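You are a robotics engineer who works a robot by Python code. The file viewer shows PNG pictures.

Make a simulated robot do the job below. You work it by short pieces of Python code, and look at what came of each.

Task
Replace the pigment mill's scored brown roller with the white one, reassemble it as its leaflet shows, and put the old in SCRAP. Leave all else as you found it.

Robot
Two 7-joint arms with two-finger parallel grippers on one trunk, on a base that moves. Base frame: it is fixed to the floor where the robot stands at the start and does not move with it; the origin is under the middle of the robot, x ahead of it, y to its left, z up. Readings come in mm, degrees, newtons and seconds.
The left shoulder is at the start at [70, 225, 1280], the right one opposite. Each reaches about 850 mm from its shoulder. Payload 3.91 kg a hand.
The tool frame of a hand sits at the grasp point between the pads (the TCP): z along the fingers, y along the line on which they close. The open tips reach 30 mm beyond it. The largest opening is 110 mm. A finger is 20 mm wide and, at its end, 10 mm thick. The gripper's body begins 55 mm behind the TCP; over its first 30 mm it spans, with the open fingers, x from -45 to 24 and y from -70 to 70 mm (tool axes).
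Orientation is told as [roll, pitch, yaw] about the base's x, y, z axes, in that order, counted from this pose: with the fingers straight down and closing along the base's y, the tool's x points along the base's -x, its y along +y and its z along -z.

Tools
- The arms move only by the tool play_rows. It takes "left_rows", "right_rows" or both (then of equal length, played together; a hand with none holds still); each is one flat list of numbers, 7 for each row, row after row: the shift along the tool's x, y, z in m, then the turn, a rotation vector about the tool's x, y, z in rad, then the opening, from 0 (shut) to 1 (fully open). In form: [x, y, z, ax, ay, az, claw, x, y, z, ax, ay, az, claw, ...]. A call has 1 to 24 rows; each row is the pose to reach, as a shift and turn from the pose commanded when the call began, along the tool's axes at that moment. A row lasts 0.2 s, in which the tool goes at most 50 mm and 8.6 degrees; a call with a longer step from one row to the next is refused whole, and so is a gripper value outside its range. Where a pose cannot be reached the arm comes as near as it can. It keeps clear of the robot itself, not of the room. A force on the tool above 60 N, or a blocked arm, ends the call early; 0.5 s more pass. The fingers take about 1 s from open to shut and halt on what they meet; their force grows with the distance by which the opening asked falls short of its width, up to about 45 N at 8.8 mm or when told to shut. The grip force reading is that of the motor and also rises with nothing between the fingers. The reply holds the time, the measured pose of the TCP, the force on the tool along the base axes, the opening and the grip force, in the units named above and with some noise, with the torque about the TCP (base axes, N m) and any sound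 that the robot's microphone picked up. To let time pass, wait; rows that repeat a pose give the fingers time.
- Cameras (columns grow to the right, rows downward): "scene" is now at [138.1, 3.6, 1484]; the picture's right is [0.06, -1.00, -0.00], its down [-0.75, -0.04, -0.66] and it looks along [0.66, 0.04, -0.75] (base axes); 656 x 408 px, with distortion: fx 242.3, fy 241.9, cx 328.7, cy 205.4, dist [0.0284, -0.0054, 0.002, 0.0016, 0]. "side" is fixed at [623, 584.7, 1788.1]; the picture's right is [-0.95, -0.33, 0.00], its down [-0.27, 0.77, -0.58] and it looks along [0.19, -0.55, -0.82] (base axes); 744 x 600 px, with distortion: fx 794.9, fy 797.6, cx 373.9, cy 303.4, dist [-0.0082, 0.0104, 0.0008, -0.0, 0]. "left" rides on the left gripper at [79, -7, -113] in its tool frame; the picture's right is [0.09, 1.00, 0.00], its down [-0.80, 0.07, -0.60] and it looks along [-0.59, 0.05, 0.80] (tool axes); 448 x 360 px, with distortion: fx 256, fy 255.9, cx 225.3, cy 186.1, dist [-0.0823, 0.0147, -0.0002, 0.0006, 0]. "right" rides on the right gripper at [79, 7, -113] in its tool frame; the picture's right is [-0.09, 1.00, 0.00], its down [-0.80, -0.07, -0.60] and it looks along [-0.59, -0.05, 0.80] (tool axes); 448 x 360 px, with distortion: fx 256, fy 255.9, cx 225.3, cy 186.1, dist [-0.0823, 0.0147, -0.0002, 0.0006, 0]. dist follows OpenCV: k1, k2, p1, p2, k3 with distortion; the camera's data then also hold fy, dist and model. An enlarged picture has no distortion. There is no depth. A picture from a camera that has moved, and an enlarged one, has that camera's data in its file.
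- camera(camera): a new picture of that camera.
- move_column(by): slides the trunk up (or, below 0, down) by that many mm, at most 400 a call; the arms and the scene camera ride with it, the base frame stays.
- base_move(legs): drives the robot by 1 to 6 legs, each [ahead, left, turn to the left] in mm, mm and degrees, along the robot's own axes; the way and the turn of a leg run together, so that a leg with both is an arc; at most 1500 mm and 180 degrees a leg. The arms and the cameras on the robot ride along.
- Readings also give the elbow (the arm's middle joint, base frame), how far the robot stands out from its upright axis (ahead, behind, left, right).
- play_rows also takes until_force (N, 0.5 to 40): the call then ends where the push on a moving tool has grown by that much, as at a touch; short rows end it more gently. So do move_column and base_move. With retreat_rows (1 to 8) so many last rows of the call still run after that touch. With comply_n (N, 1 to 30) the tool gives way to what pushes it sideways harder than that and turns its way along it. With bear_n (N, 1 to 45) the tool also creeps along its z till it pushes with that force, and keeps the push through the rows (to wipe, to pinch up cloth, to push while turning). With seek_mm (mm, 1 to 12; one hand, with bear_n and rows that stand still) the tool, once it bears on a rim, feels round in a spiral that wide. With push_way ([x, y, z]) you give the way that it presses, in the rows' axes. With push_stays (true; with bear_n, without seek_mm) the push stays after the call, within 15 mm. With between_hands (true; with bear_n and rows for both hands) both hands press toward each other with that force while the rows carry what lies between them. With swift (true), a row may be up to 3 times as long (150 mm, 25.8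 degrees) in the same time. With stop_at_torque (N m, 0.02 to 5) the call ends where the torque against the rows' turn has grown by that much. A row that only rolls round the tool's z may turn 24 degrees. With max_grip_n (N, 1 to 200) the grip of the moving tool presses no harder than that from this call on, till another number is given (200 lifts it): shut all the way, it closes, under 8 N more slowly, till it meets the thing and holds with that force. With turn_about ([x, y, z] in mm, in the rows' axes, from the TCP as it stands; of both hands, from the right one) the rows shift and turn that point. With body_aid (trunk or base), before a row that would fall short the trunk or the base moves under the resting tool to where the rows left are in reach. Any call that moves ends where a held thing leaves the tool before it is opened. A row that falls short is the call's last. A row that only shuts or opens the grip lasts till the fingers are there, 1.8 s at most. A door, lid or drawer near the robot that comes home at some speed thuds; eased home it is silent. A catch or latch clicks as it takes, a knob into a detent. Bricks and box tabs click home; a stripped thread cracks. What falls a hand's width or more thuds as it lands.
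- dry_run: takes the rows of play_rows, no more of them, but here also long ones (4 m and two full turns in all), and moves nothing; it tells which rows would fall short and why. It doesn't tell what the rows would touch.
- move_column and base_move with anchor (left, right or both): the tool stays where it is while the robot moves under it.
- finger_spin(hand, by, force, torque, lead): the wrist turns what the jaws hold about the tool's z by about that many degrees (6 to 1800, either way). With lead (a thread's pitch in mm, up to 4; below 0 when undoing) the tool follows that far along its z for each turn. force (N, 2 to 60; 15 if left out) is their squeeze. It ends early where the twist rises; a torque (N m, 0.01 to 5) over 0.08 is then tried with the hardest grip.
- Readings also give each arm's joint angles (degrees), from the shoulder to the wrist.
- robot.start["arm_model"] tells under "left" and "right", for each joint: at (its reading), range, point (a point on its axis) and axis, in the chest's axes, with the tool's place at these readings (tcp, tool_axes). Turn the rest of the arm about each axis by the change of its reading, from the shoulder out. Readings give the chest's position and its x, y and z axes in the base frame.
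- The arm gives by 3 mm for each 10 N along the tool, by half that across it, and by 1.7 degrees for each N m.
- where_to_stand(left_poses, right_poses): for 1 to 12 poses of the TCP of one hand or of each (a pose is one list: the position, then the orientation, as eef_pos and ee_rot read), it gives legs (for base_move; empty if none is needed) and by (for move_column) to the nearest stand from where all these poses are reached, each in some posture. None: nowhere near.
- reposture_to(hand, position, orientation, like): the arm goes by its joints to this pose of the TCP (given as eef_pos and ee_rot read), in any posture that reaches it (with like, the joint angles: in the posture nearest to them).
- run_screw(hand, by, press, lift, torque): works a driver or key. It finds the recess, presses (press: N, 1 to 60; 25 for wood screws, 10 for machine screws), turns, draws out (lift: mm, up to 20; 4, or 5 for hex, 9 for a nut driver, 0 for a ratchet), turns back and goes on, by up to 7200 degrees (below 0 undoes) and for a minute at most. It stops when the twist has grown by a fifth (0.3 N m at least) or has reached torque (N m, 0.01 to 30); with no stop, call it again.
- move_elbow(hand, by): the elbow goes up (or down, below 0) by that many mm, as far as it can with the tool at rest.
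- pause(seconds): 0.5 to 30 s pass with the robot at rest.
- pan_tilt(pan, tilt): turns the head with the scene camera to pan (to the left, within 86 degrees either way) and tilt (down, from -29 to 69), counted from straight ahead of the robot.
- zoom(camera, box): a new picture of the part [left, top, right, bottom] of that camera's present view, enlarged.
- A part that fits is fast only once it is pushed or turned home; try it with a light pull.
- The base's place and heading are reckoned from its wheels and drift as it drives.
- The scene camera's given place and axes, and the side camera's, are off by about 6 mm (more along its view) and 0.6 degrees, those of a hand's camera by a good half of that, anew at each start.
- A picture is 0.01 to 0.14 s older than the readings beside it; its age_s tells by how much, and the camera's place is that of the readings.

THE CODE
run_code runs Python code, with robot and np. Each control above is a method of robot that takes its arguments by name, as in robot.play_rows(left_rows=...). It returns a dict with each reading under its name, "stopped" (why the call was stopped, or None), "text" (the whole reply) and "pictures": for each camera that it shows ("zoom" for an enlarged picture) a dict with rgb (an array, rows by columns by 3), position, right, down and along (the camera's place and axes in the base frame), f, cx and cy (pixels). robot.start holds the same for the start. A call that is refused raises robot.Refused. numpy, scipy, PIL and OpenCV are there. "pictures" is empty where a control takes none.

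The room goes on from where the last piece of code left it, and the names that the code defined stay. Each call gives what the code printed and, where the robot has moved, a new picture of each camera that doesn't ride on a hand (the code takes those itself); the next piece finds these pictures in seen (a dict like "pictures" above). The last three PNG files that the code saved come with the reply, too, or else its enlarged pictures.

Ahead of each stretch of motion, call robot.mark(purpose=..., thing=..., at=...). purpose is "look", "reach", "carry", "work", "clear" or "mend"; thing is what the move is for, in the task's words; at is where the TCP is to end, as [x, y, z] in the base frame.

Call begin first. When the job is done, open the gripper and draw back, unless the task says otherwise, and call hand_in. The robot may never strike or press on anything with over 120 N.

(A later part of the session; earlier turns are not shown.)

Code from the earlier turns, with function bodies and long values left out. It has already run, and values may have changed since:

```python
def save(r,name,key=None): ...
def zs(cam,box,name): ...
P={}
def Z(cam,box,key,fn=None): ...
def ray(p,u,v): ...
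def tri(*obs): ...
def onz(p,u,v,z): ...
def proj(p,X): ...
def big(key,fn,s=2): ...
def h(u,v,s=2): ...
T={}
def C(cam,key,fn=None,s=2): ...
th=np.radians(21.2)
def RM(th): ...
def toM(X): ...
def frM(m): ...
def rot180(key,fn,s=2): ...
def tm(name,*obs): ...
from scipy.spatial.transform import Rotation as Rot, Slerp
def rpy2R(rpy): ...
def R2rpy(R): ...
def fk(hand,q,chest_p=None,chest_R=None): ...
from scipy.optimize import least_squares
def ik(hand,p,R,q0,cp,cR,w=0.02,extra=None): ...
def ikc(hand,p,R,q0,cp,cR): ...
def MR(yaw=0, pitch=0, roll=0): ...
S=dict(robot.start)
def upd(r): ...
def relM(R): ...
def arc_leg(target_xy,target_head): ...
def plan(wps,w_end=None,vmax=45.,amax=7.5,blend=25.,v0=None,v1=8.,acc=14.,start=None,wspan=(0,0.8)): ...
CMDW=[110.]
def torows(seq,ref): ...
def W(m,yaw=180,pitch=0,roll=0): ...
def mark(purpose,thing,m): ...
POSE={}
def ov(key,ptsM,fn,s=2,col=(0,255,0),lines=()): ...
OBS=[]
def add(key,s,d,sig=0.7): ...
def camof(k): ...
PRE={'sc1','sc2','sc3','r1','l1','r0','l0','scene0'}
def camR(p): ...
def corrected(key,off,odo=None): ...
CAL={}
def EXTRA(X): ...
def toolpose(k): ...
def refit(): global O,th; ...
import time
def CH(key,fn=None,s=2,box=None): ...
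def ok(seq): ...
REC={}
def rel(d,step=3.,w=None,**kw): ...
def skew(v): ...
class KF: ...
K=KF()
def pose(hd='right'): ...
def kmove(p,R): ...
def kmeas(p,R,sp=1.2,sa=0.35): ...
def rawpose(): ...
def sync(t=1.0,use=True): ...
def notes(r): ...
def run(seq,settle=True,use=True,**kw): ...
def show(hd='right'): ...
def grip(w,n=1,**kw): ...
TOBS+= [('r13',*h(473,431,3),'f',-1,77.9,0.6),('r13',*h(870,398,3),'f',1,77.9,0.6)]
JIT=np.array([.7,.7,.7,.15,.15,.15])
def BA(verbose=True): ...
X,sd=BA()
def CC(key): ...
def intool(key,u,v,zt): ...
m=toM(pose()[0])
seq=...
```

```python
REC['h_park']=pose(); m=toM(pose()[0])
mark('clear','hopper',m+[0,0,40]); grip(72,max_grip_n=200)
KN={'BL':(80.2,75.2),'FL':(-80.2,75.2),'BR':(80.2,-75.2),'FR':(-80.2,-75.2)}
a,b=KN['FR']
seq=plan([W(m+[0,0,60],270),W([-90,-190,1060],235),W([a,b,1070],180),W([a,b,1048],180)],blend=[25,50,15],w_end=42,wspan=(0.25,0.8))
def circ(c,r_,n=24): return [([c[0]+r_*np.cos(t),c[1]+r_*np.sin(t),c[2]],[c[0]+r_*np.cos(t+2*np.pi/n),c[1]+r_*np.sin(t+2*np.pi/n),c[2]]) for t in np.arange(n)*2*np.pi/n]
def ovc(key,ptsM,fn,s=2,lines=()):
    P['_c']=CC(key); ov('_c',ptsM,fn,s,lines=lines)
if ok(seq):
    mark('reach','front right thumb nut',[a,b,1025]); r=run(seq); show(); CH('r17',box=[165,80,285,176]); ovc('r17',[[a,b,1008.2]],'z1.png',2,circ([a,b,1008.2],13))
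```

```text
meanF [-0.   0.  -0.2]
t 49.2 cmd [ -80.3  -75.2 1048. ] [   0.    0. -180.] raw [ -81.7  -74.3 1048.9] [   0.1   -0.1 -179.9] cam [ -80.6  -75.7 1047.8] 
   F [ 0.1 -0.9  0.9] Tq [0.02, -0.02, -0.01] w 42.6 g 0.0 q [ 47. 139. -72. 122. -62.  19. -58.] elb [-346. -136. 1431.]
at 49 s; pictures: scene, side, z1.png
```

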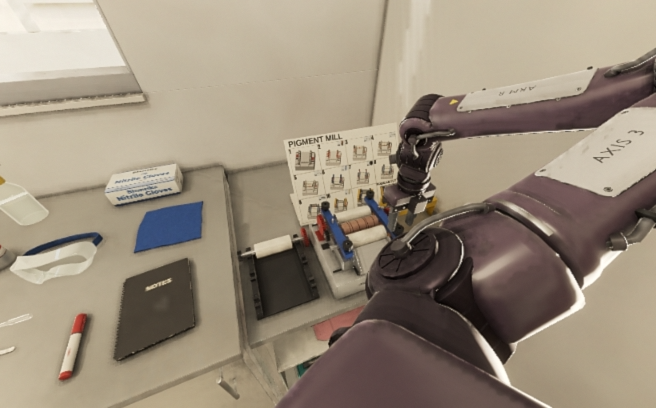

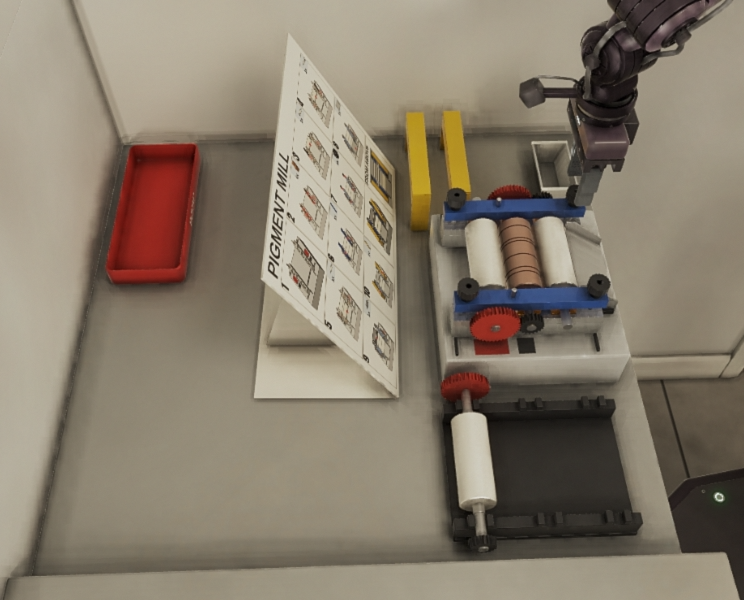

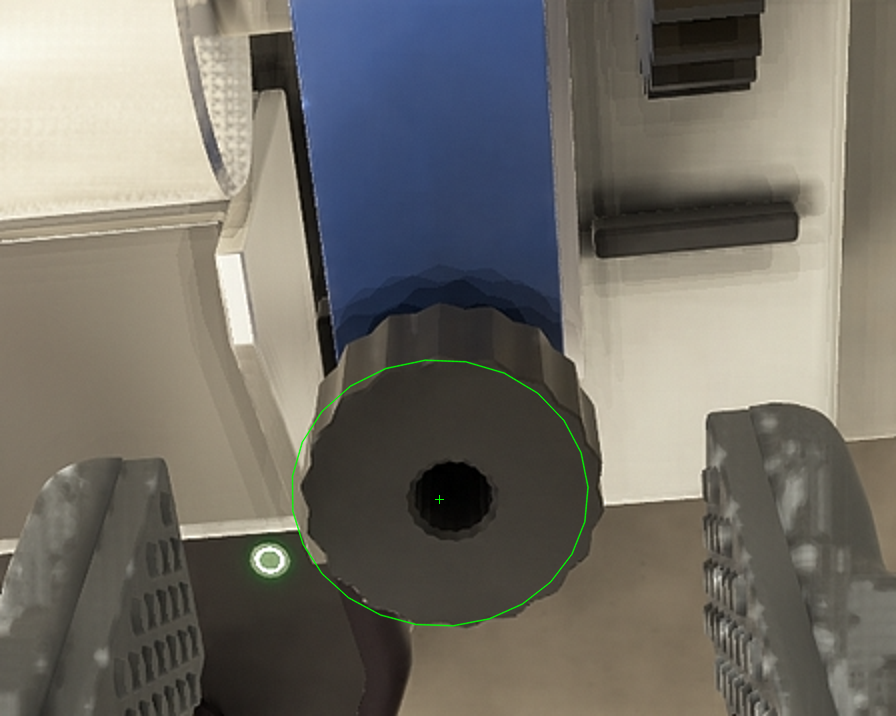

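```python
def see(key,u,v,zM,s=2):
    """point at height zM seen at pixel -> mill coords, using tracked pose + calibrated camera"""
    p0,R_=POSE[key]; c,d=ray(CC(key),*h(u,v,s)); c=R_.T@(c-p0); d=R_.T@d
    p,R=KP.get(key,pose()); c=p+R@c; d=R@d; return toM(c+d*(zM-c[2])/d[2])
KP={}
_CH=CH
def CH(key,fn=None,s=2,box=None): _CH(key,fn,s,box); KP[key]=pose()
k=see('r17',452,499,1008.2); print(k, see('r17',302,492,1008.2),see('r17',603,500,1008.2))
add('r17',2,{'kFR':(452,499)},1.0)
TOBS+=[('r17',*h(163,459,2),'f',-1,42.6,1.5),('r17',*h(707,415,2),'f',1,42.6,1.5)]
mark('reach','front right thumb nut',[k[0],k[1],1025])
run(plan([W([k[0],k[1],1025.5])],vmax=20,v1=4)); show()
CH('r18','z1.png',2,box=[165,85,285,181])
grip(0); show(); CH('r19','z2.png',2,box=[165,85,285,181])
```

```text
[ -80.3  -75.7 1008.2] [ -78.4  -62.7 1008.2] [ -81.5  -88.9 1008.2]
t 50.3 cmd [ -80.4  -75.7 1025.7] [   0.    0. -180.] raw [ -80.4  -74.4 1026. ] [   0.2    0.  -179.9] cam [ -81.2  -76.2 1026.8] 
   F [-0.3  0.   0.2] Tq [-0.04, -0.01, 0.01] w 42.6 g 0.3 q [ 47. 137. -76. 122. -59.  16. -58.] elb [-333. -139. 1427.]
meanF [-0.4  0.3  0. ]
t 51.3 cmd [ -80.5  -75.8 1025.9] [   0.   -0. -180.] raw [ -81.5  -76.3 1026.5] [   0.2   -0.2 -179.9] cam [ -80.9  -76.7 1026.7] 
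   F [-0.4  1.4 -0.2] Tq [-0.07, 0.01, 0.0] w 24.7 g 45.6 q [ 47. 137. -76. 121. -59.  16. -58.] elb [-336. -136. 1423.]
at 51 s; pictures: scene, side, z1.png, z2.png
```

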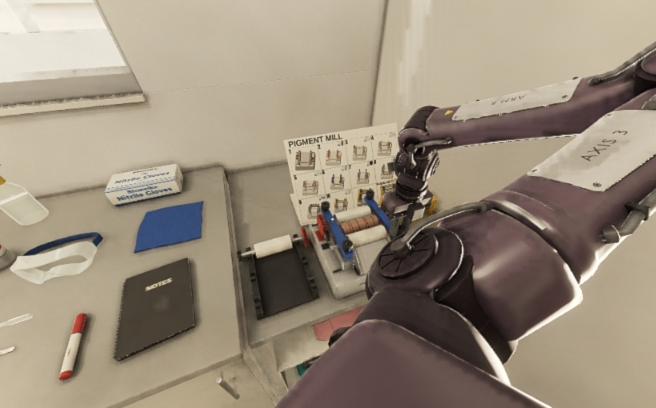

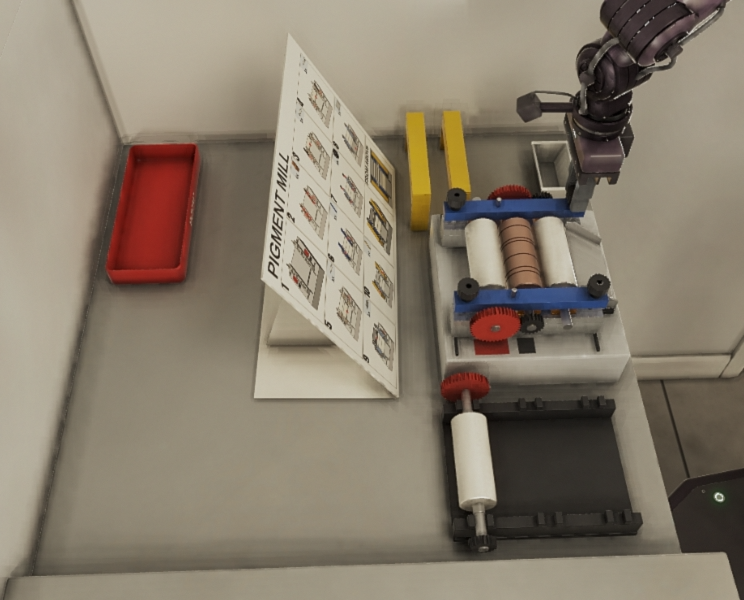

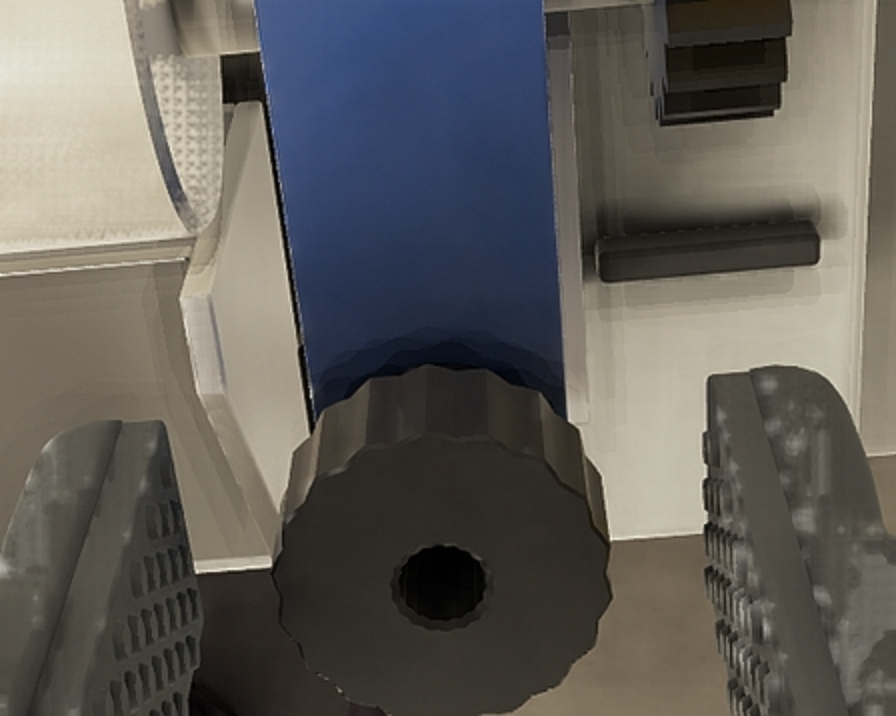

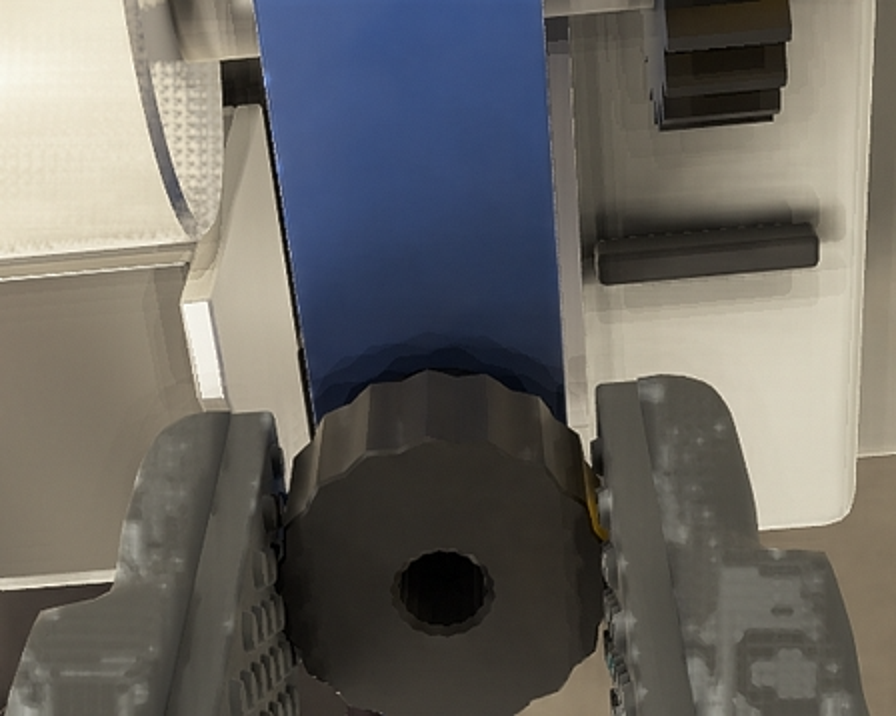

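```python
def resync():
    time.sleep(1.0); P['tmp']=robot.camera(camera='right')['pictures']['right']; K.cam=toolpose('tmp'); pr,Rr=rawpose()
    pm_=0.5*(pr+K.cam[0]); Rm_=Rot.from_matrix(np.array([Rr,K.cam[1]])).mean().as_matrix()
    # spin about own z: keep x,y and tilt beliefs, renew height and yaw
    dR=K.R.T@Rm_; ang=np.arctan2(dR[1,0]-dR[0,1],dR[0,0]+dR[1,1])
    K.R=K.R@RM(ang); z=K.R[:,2]; K.p=K.p+z*((pm_-K.p)@z)
    K.C[:3,:3]+=np.outer(z,z)*2+np.eye(3)*0.1; K.C[3:,3:]+=np.outer(z,z)*np.radians(1)**2
    if np.linalg.norm(S['right_force'])<8: kmeas(*K.cam); kmeas(pr,Rr)
    CMDW[0]=float(S['right_width'])
def spin(by,**kw):
    r=upd(robot.finger_spin(hand='right',by=by,**kw)); notes(r); resync(); show(); return r
mark('work','front right thumb nut',toM(pose()[0])+[0,0,1])
r=spin(-360,force=30,torque=1.0,lead=-1.0); print(r['text'])
CH('r20','z1.png',2,box=[165,85,285,181])
```

```text
NOTE ['fingers rolled: -360.0', 'strokes: 4']
t 82.4 cmd [ -80.4  -75.8 1027.8] [   0.    -0.  -179.8] raw [ -81.4  -75.5 1027.8] [   0.1   -0.2 -179.8] cam [ -78.8  -76.5 1027.9] 
   F [0.  0.1 0.5] Tq [0.02, -0.02, 0.03] w 39.1 g 0.0 q [ 34. 140. -73. 122. -47.  20. -54.] elb [-318. -108. 1464.]
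t: 82.4
left_eef_pos: [181.3, 472.7, 1193.7]
left_ee_rot: [0.2, 0.1, 59.1]
left_force: [-0.2, -0.5, 0.3]
left_mean force: [-0.26, -0.03, 0.08]
left_torque: [0.0, 0.05, -0.02]
left_width: 109.7
left_grasp_force: 0.1
left_joint angles: [131.1, 24.7, -119.6, 85.6, -83.7, 37.2, 143.1]
left_elbow: [-95.7, 359.5, 1456.0]
right_eef_pos: [603.6, -207.7, 1027.8]
right_ee_rot: [0.1, -0.2, -159.9]
right_force: [0.0, 0.1, 0.5]
right_mean force: [-0.25, 0.58, 0.05]
right_torque: [0.02, -0.01, 0.03]
right_width: 39.1
right_grasp_force: 0.0
right_joint angles: [33.8, 140.1, -73.3, 122.4, -47.3, 20.4, -54.0]
right_elbow: [392.7, -318.6, 1463.6]
trunk travel left (down, up): [-775.0, 165.0]
robot x, y, heading: [46.3, -57.5, 59.3]
stands out: [577.0, 265.0, 412.0, 637.0]
chest position: [47.5, -56.6, 1280.8]
chest axes: [[0.5124, 0.8588, -0.0026], [-0.8588, 0.5124, 0.0015], [0.0027, 0.0015, 1.0]]
head pan, tilt: [-60.0, 42.0]
fingers rolled: -360.0
strokes: 4
at 82 s; pictures: scene, side, z1.png
```

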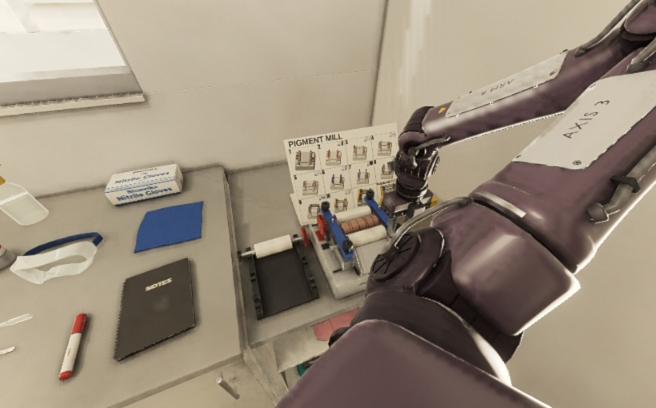

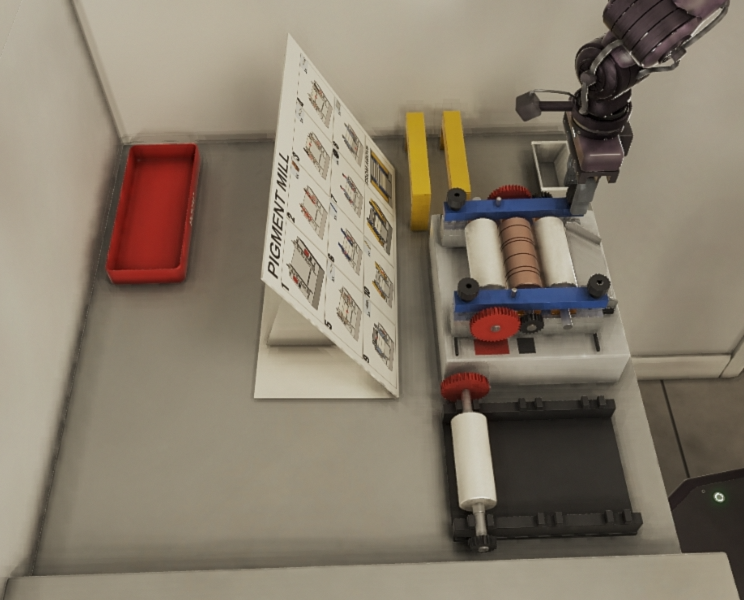

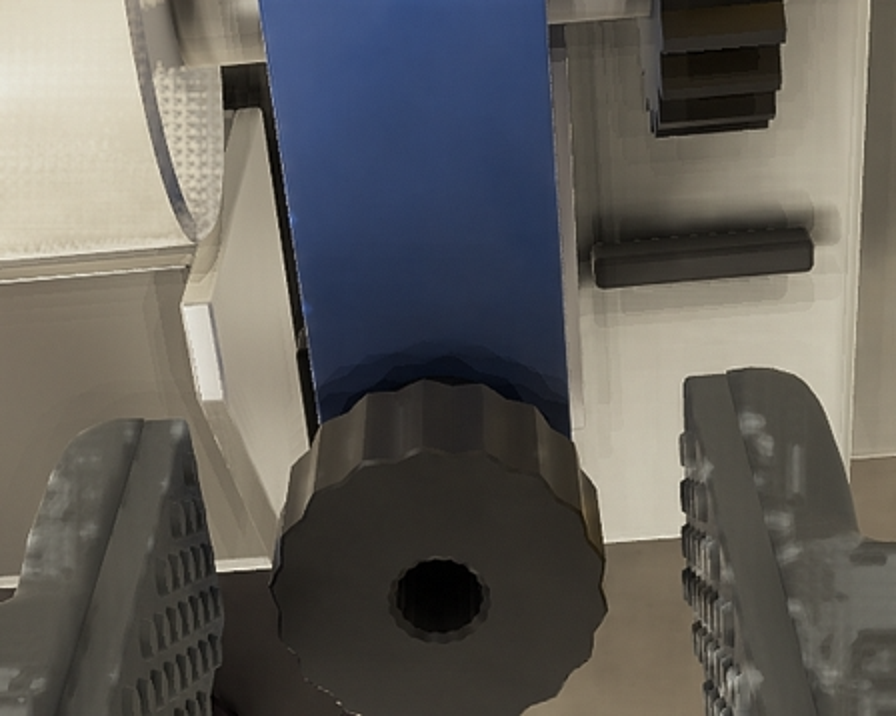

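```python
Z('side',[545,170,615,230],'sd5'); 
P['_s']=corrected('sd5',CAL['side'],CAL['odo']); ov('_s',[[-80.2,-75.2,1008.2],[-80.2,-75.2,1012.2],toM(T['barRf_in'])],'z1.png',s=1)
print(see('r19',443,593,1008.2),see('r20',440,599,1009.2),see('r20',440,599,1010.2))
# relative motion from bar features
print([see('r19',*q_,986.5) for q_ in [(309,420),(565,420)]],[see('r20',*q_,986.5) for q_ in [(315,425),(568,420)]])
print(see('r19',596,283,920),see('r20',593,288,920),see('r19',203,398,975),see('r20',205,400,975))
```

```text
[ -80.2  -75.7 1008.2] [ -81.2  -75.4 1009.2] [ -80.6  -75.4 1010.2]
[array([-75.1, -64.4, 986.5]), array([-77.1, -86.4, 986.5])] [array([-76.5, -64.6, 986.5]), array([-77.9, -86.7, 986.5])]
[-92.7 -92.3 920. ] [-94.  -92.1 920. ] [-77.6 -53.5 975. ] [-78.8 -53.3 975. ]
at 82 s; pictures: z1.png
```

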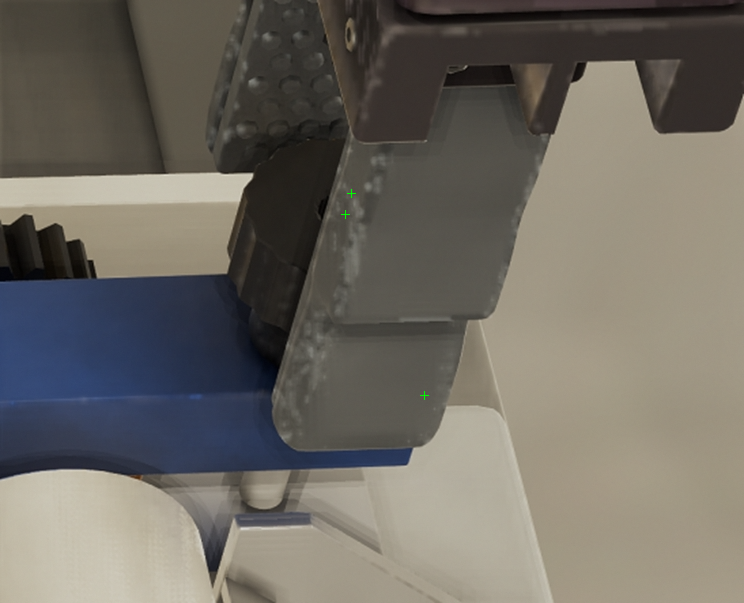

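```python
def rollrows(deg,dz,w,pre=None,still=0,step=23.5):
    """deg: turn seen from above (ccw +), dz: rise in mm"""
    rows=[]
    if pre is not None: rows+=[0,0,0,0,0,0,pre/110]
    n=int(np.ceil(abs(deg)/step))
    for i in range(1,n+1): rows+=[0,0,-dz*i/n/1000,0,0,-np.radians(deg*i/n),w/110]
    for i in range(still): rows+=rows[-7:]
    return [float(x) for x in rows]
def roll(deg,dz,w,pre=None,still=0,step=23.5,**kw):
    r=upd(robot.play_rows(right_rows=rollrows(deg,dz,w,pre,still,step),**kw)); CMDW[0]=w; notes(r)
    if r['stopped']: resync()
    else: kmove(K.p-K.R[:,2]*dz,K.R@RM(-np.radians(deg)))
    return r
def j7(): return S['right_joint angles'][6]
def Fm(): return RM(th).T@np.array(S.get('right_mean force'))
turned=360
def undo_stroke(pull=1.2):
    global turned
    d=min(300,j7()+150)
    r=roll(d,d/360+pull,0,pre=0,still=2); turned+=d
    F=Fm(); print('stroke',round(d),'total',round(turned/360,2),'F',F,'Tq',np.round(S['right_torque'],2),'w',S['right_width'],'z',round(toM(K.p)[2],1),'raw',toM(S['right_eef_pos']),'q',np.round(S['right_joint angles']),'t',S['t'])
    return F
def back_stroke(pull=1.2,wo=35):
    d=min(300,150-j7())
    return roll(-d,-pull,wo,pre=wo)
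mark('work','front right thumb nut',toM(pose()[0])+[0,0,5])
F=undo_stroke()
if F[2]<-1.5:
    back_stroke(); print(np.round(S['right_joint angles']),toM(S['right_eef_pos']))
    CH('r21','z1.png',2,box=[165,85,285,181])
    F=undo_stroke()
CH('r22','z2.png',2,box=[165,85,285,181])
```

```text
stroke 96 total 1.27 F [-0.2  3.1 -2.3] Tq [ 0.2 -0.1  0. ] w 24.8 z 1029.3 raw [ -80.9  -74.  1027.2] q [  22.  144.  -72.  124.  -35.   22. -146.] t 84.8
[ 59. 134. -78. 120. -70.  13. 139.] [ -79.9  -75.8 1028.6]
stroke 289 total 2.07 F [-1.7 -0.6 -3.3] Tq [-0.  -0.1  0. ] w 22.9 z 1030.1 raw [ -80.6  -77.  1029.1] q [  22.  144.  -72.  124.  -35.   23. -139.] t 92.2
at 92 s; pictures: scene, side, z1.png, z2.png
```

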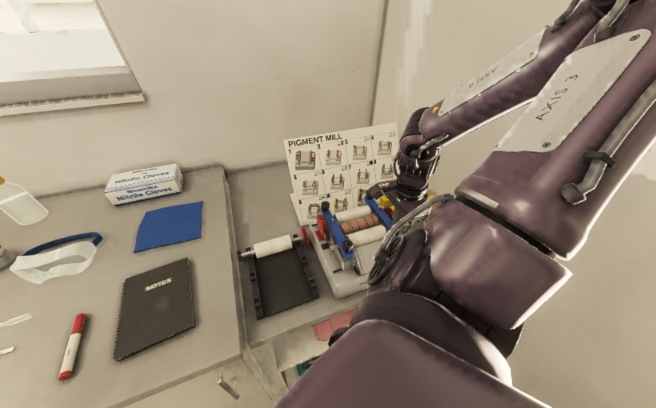

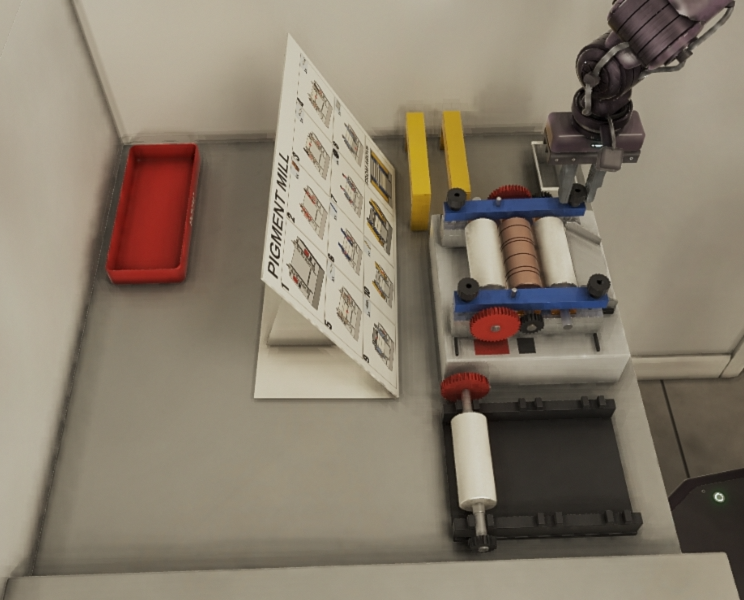

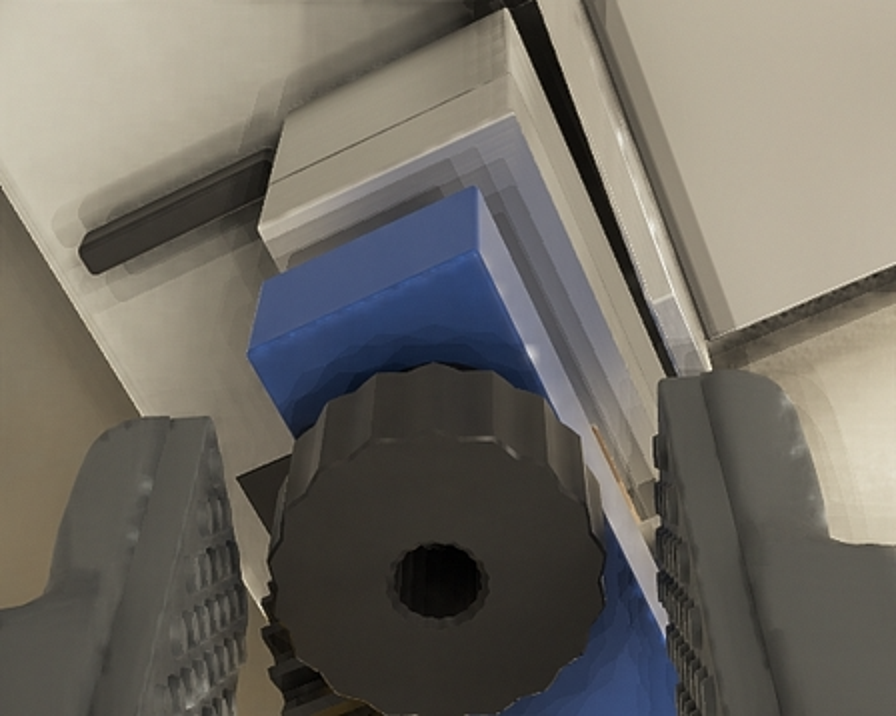

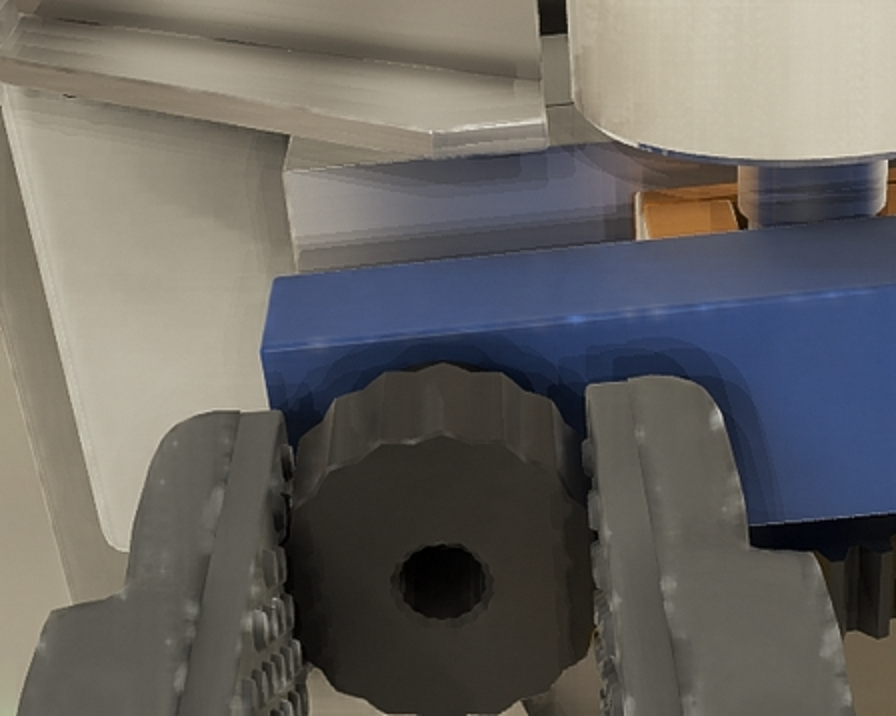

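```python
def undo_stroke(pull=1.3,lim=140):
    global turned
    d=min(290,j7()+lim)
    r=roll(d,d/360+pull,0,pre=0,still=2); turned+=d
    F=Fm(); print('stroke',round(d),'total',round(turned/360,2),'F',F,'Tq',np.round(S['right_torque'],2),'w',S['right_width'],'z',round(toM(K.p)[2],1),'raw',toM(S['right_eef_pos']),'q',np.round(S['right_joint angles']),'t',S['t'])
    return F,r
def back_stroke(pull=1.3,wo=35,lim=140):
    d=min(290,lim-j7())
    return roll(-d,-pull,wo,pre=wo)
for i in range(8):
    back_stroke(); F,r=undo_stroke()
    if F[2]>-1.3 or r['stopped']: break
sync(); CH('r23','z2.png',2,box=[165,85,285,181])
```

```text
stroke 269 total 2.82 F [-1.9 -2.5 -2.2] Tq [-0. -0. -0.] w 24.0 z 1030.8 raw [ -80.8  -76.8 1029.9] q [  23.  144.  -72.  124.  -37.   23. -130.] t 99.6
stroke 269 total 3.56 F [-2.1 -2.1 -1.1] Tq [-0.1 -0.2 -0. ] w 24.0 z 1031.6 raw [ -81.7  -76.4 1029.7] q [  23.  144.  -72.  124.  -36.   23. -129.] t 107.3
at 107 s; pictures: scene, side, z2.png
```

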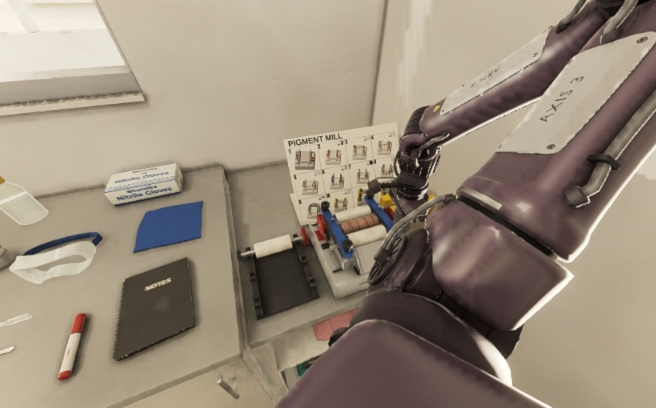

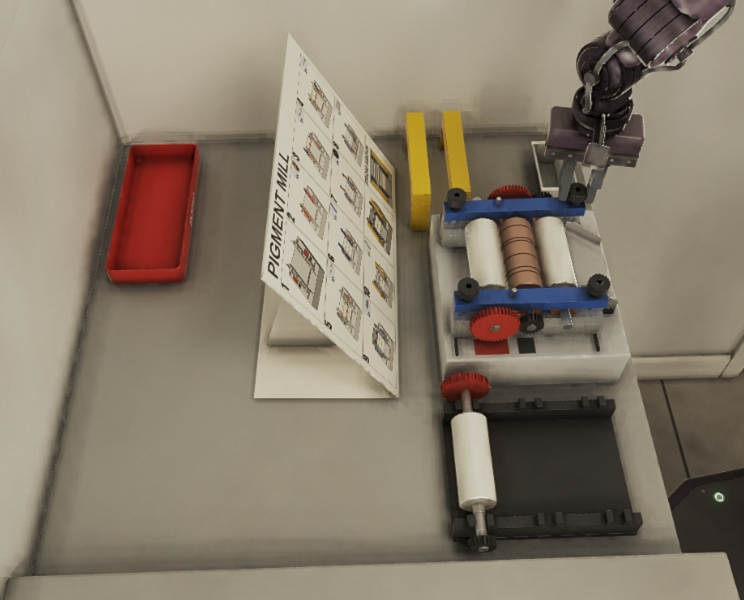

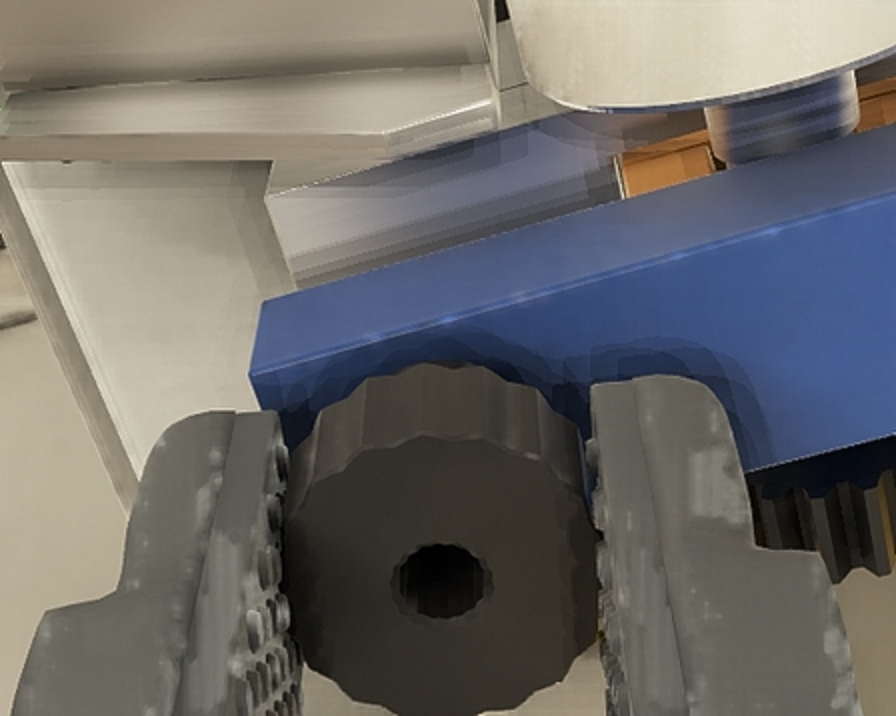

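```python
r=rel([0,0,3],step=1.0,until_force=5,use=False); show(); CH('r24','z2.png',2,box=[165,85,285,181])
```

```text
NOTE ["stopped in row 3 (right hand): the force on the tool changed by as much as was asked; the commanded pose now lies on the row's line, as far along as the tool got"]
t 108.4 cmd [ -80.4  -76.  1030.8] [  -0.    -0.1 -100.9] raw [ -81.7  -76.4 1029.7] [   0.    -0.3 -100.2] cam [ -79.7  -77.6 1029.1] 
   F [-2.2 -0.2 -0.3] Tq [-0.04, 0.03, 0.06] w 24.0 g 45.0 q [  26.  143.  -72.  123.  -39.   23. -130.] elb [-308.  -85. 1487.]
at 108 s; pictures: scene, side, z2.png
```

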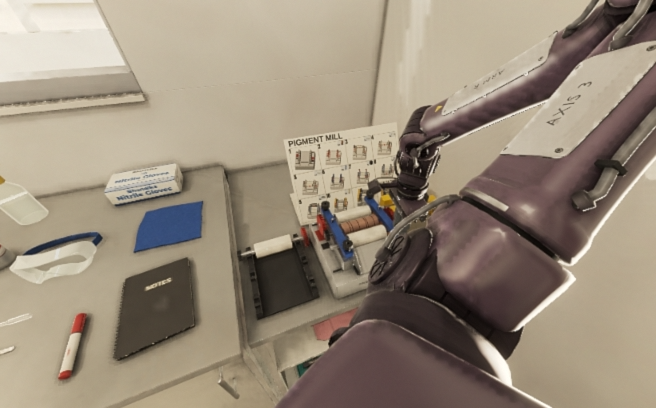

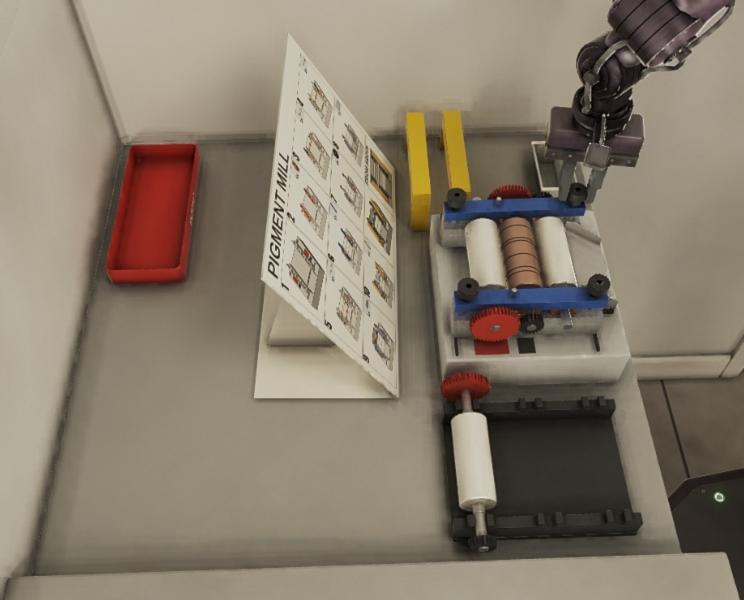

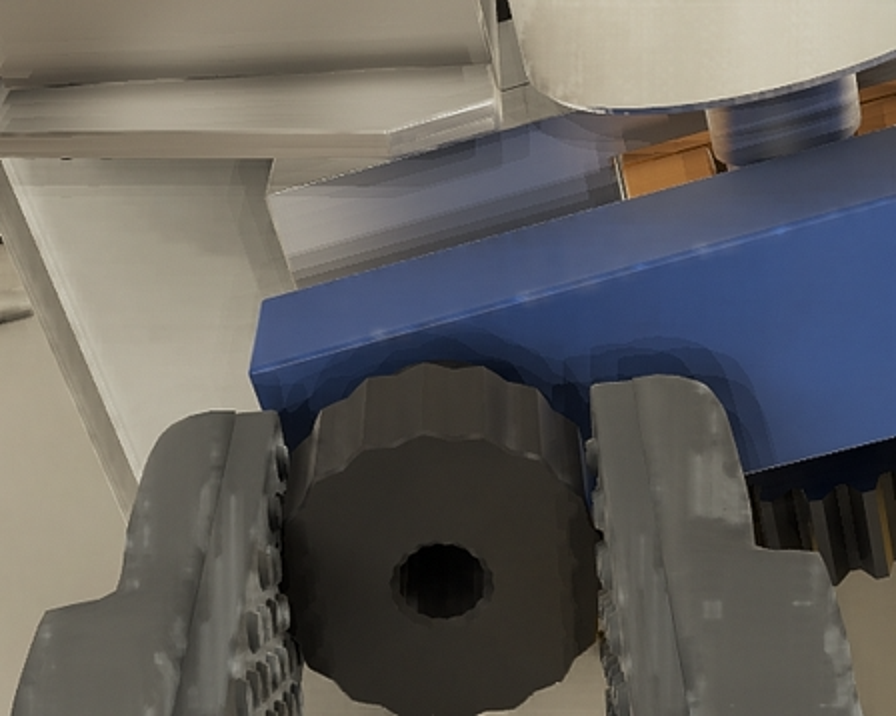

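```python
K.p[2]=1030.0
def undo_stroke(pull=2.5,lim=145):
    global turned
    d=min(290,j7()+lim); n=int(np.ceil(d/23.5))
    rows=[0,0,0,0,0,0,0]
    for i in range(1,n+1): rows+=[0,0,-(d/360*i/n+pull*max(0,(i-n+4)/4))/1000,0,0,-np.radians(d*i/n),0]
    rows+=rows[-7:]*2
    r=upd(robot.play_rows(right_rows=[float(x) for x in rows])); CMDW[0]=0; notes(r)
    if r['stopped']: resync()
    else: kmove(K.p-K.R[:,2]*(d/360+pull),K.R@RM(-np.radians(d)))
    turned+=d
    F=Fm(); print('stroke',round(d),'total',round(turned/360,2),'F',F,'w',S['right_width'],'z',round(toM(K.p)[2],1),'raw',toM(S['right_eef_pos']),'q',np.round(S['right_joint angles']),'t',S['t'])
    return F,r
def back_stroke(pull=2.5,wo=35,lim=145):
    d=min(290,lim-j7())
    return roll(-d,-pull,wo,pre=wo)
first=True
for i in range(8):
    back_stroke(0 if first else 2.5); first=False; F,r=undo_stroke()
    if F[2]>-2.5 or r['stopped']: break
sync(use=False); CH('r25','z2.png',2,box=[165,85,285,181])
```

```text
stroke 281 total 4.34 F [-1.9 -0.4 -0.4] w 24.1 z 1033.3 raw [ -80.7  -75.4 1035.2] q [  27.  143.  -72.  123.  -41.   23. -136.] t 115.4
at 115 s; pictures: scene, side, z2.png
```

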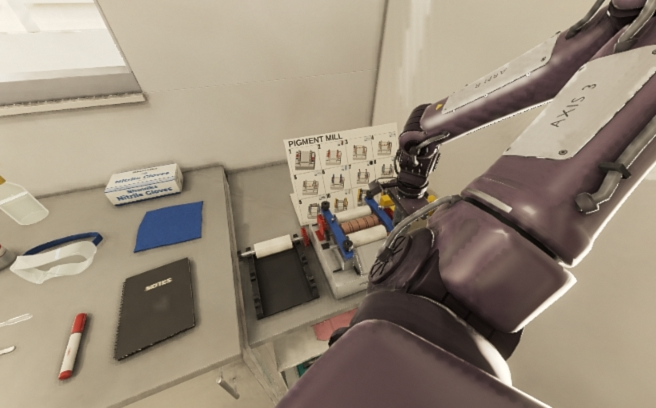

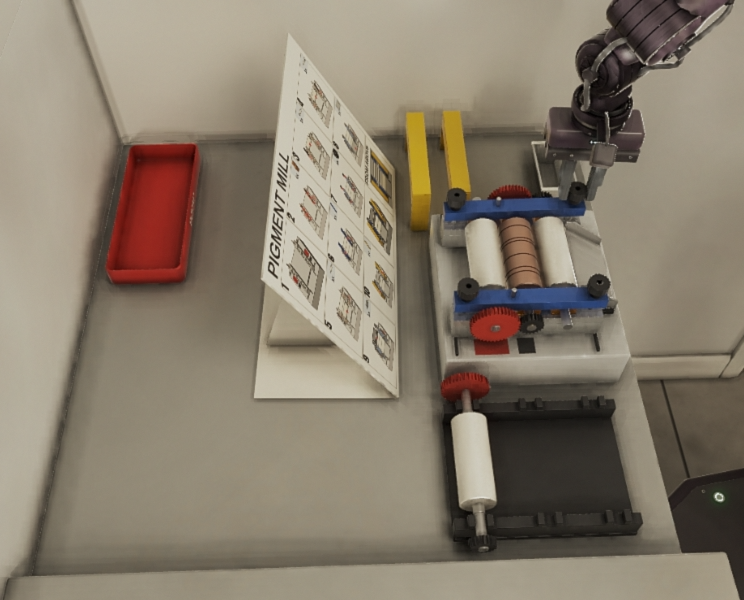

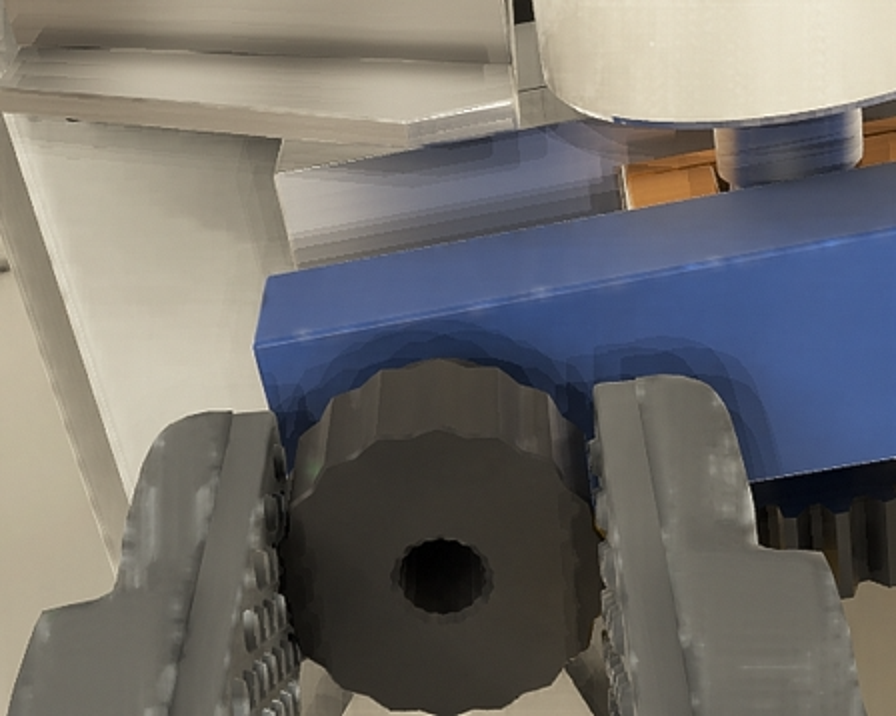

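```python
for q_ in [(325,1050),(240,268),(1110,245)]:
    P['_s']=corrected('sd1',CAL['side'],CAL['odo']); print(toM(onz('_s',*h(*q_),916)))
def yawM(): return relM(pose()[1])[2]%360
def yaw_unwrapped():
    y=yawM(); ref=125-j7()+0  # rough
    return y+360*np.round((ref-y)/360)
m=toM(pose()[0]); y=yaw_unwrapped(); print(m,y)
REC['FR_off']=pose()
seq=plan([W(m+[0,0,25],y),W([-114,-102,1050],200),W([-114,-102,1000],180),W([-114,-102,963],180)],blend=[12,20,10],v0=4,amax=8.4,v1=5)
if ok(seq):
    mark('carry','front right thumb nut',[-114,-102,957]); r=run(seq); show(); CH('r26','z1.png',3)
```

```text
[104. 125. 916.]
[ 106.3 -122.6  916. ]
[-130.5 -122.3  916. ]
[ -80.4  -76.  1033.3] 264.6255253726197
t 118.9 cmd [-114.  -102.2  963.4] [   0.1    0.  -179.9] raw [-114.4 -102.9  963.8] [   0.3    0.1 -179.9] cam [-114.  -102.5  963.3] 
   F [ 1.  -0.2 -0.2] Tq [-0.03, 0.01, -0.01] w 24.1 g 44.7 q [ 51. 136. -92. 120. -51.   8. -64.] elb [-342. -147. 1402.]
at 119 s; pictures: scene, side, z1.png
```

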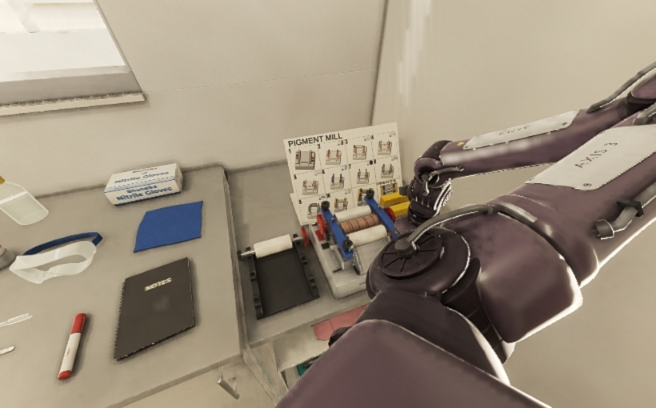

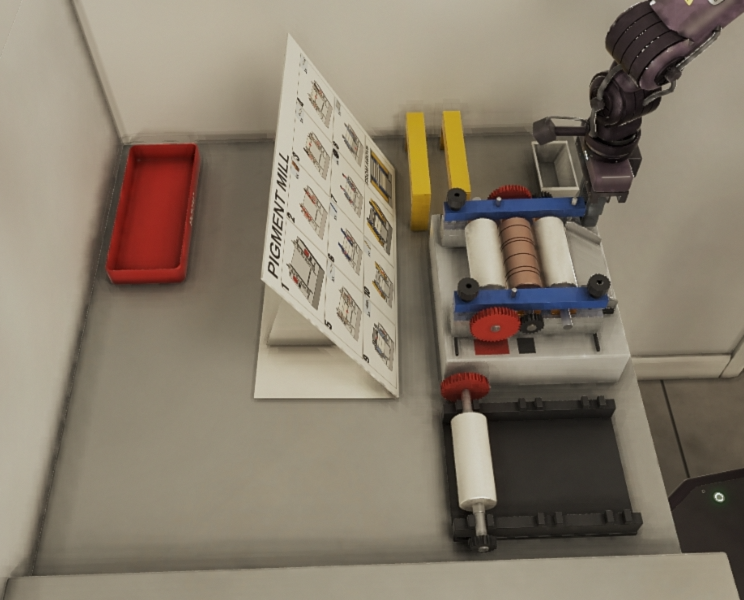

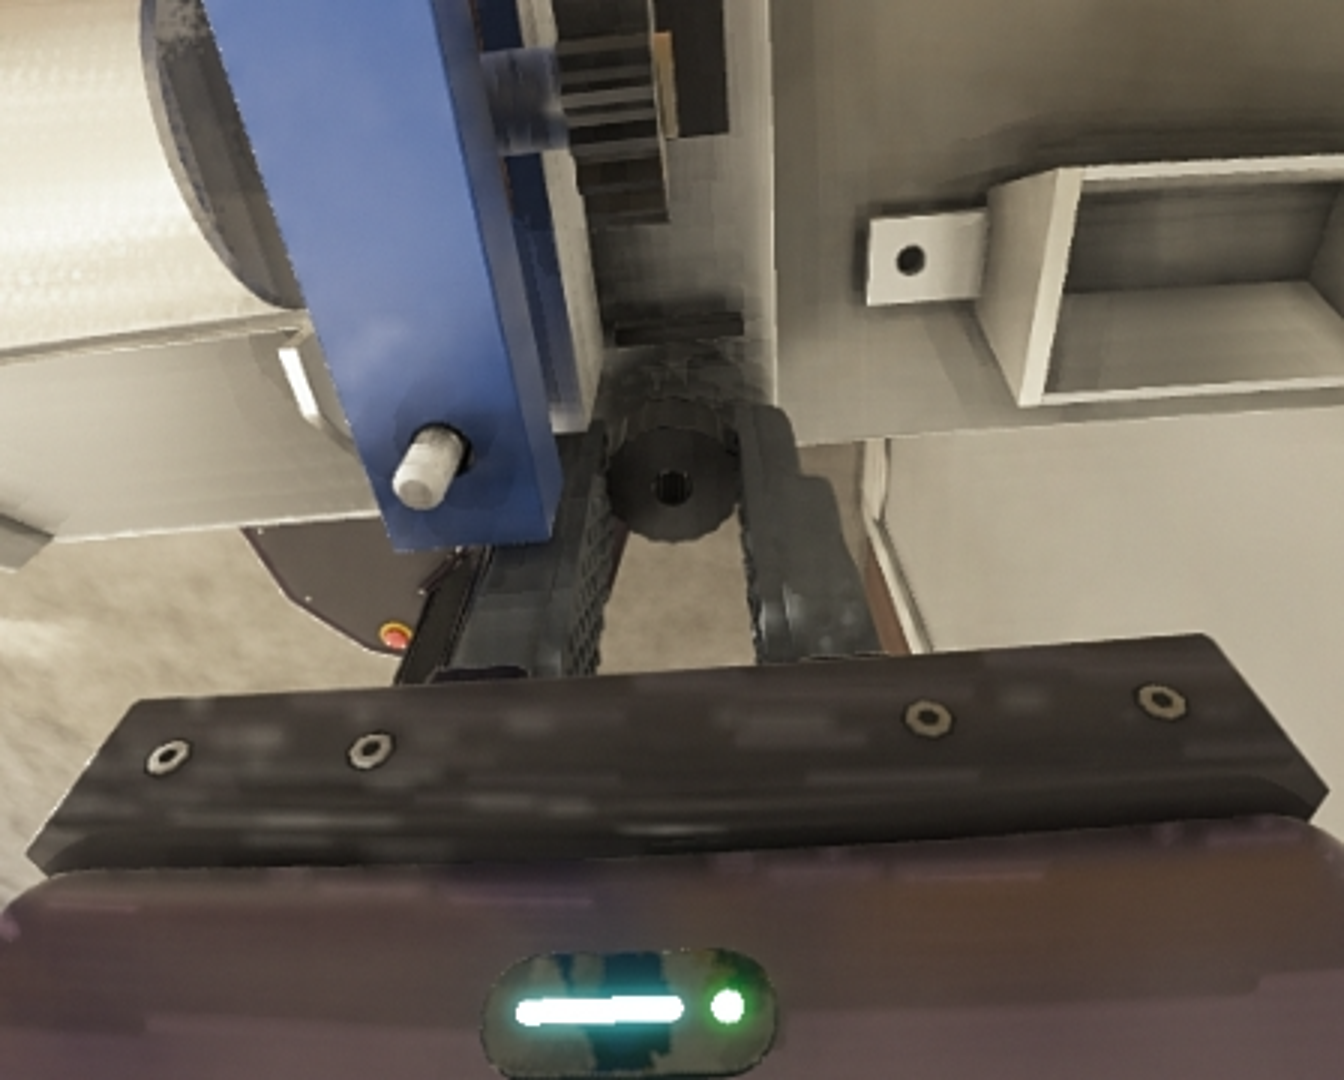

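```python
r=rel([0,0,-12],step=2.5,until_force=2.5); show(); REC['FR_park']=pose()
m=toM(pose()[0])
mark('clear','front right thumb nut',m+[0,0,40]); grip(38); CH('r27','z2.png',2,box=[165,85,285,181])
a,b=KN['BR']
seq=plan([W(m+[0,0,100],180),W([0,-90,1070],90),W([a,b,1065],5),W([a,b,1048],0)],blend=[30,50,10],w_end=42,amax=8.4)
print(len(seq))
if ok(seq):
    mark('reach','back right thumb nut',[a,b,1025]); r=run(seq); show(); CH('r28',box=[165,80,285,176]); ovc('r28',[[a,b,1008.2]],'z1.png',2,circ([a,b,1008.2],13))
```

```text
NOTE ["stopped in row 4 (right hand): the force on the tool changed by as much as was asked; the commanded pose now lies on the row's line, as far along as the tool got"]
t 120.1 cmd [-113.8 -102.3  959.6] [   0.1    0.  -179.9] raw [-113.8 -101.1  959.8] [   0.3    0.  -179.8] cam [-112.4 -103.1  959.3] 
   F [0.4 0.2 1. ] Tq [-0.0, -0.01, 0.02] w 24.1 g 44.9 q [ 51. 136. -93. 120. -50.   8. -64.] elb [-338. -148. 1404.]
meanF [-0.2 -0.  -0. ]
27
DRY right hand would fall short: row 14 (row 14: joint 2, 7 at its end (1 is at the shoulder); short by 1.0 mm and 20.0 degrees; another posture of the arm reaches the last pose; with body_aid the robot looks for a place from which the rows are in reach)
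at 121 s; pictures: scene, side, z2.png
```

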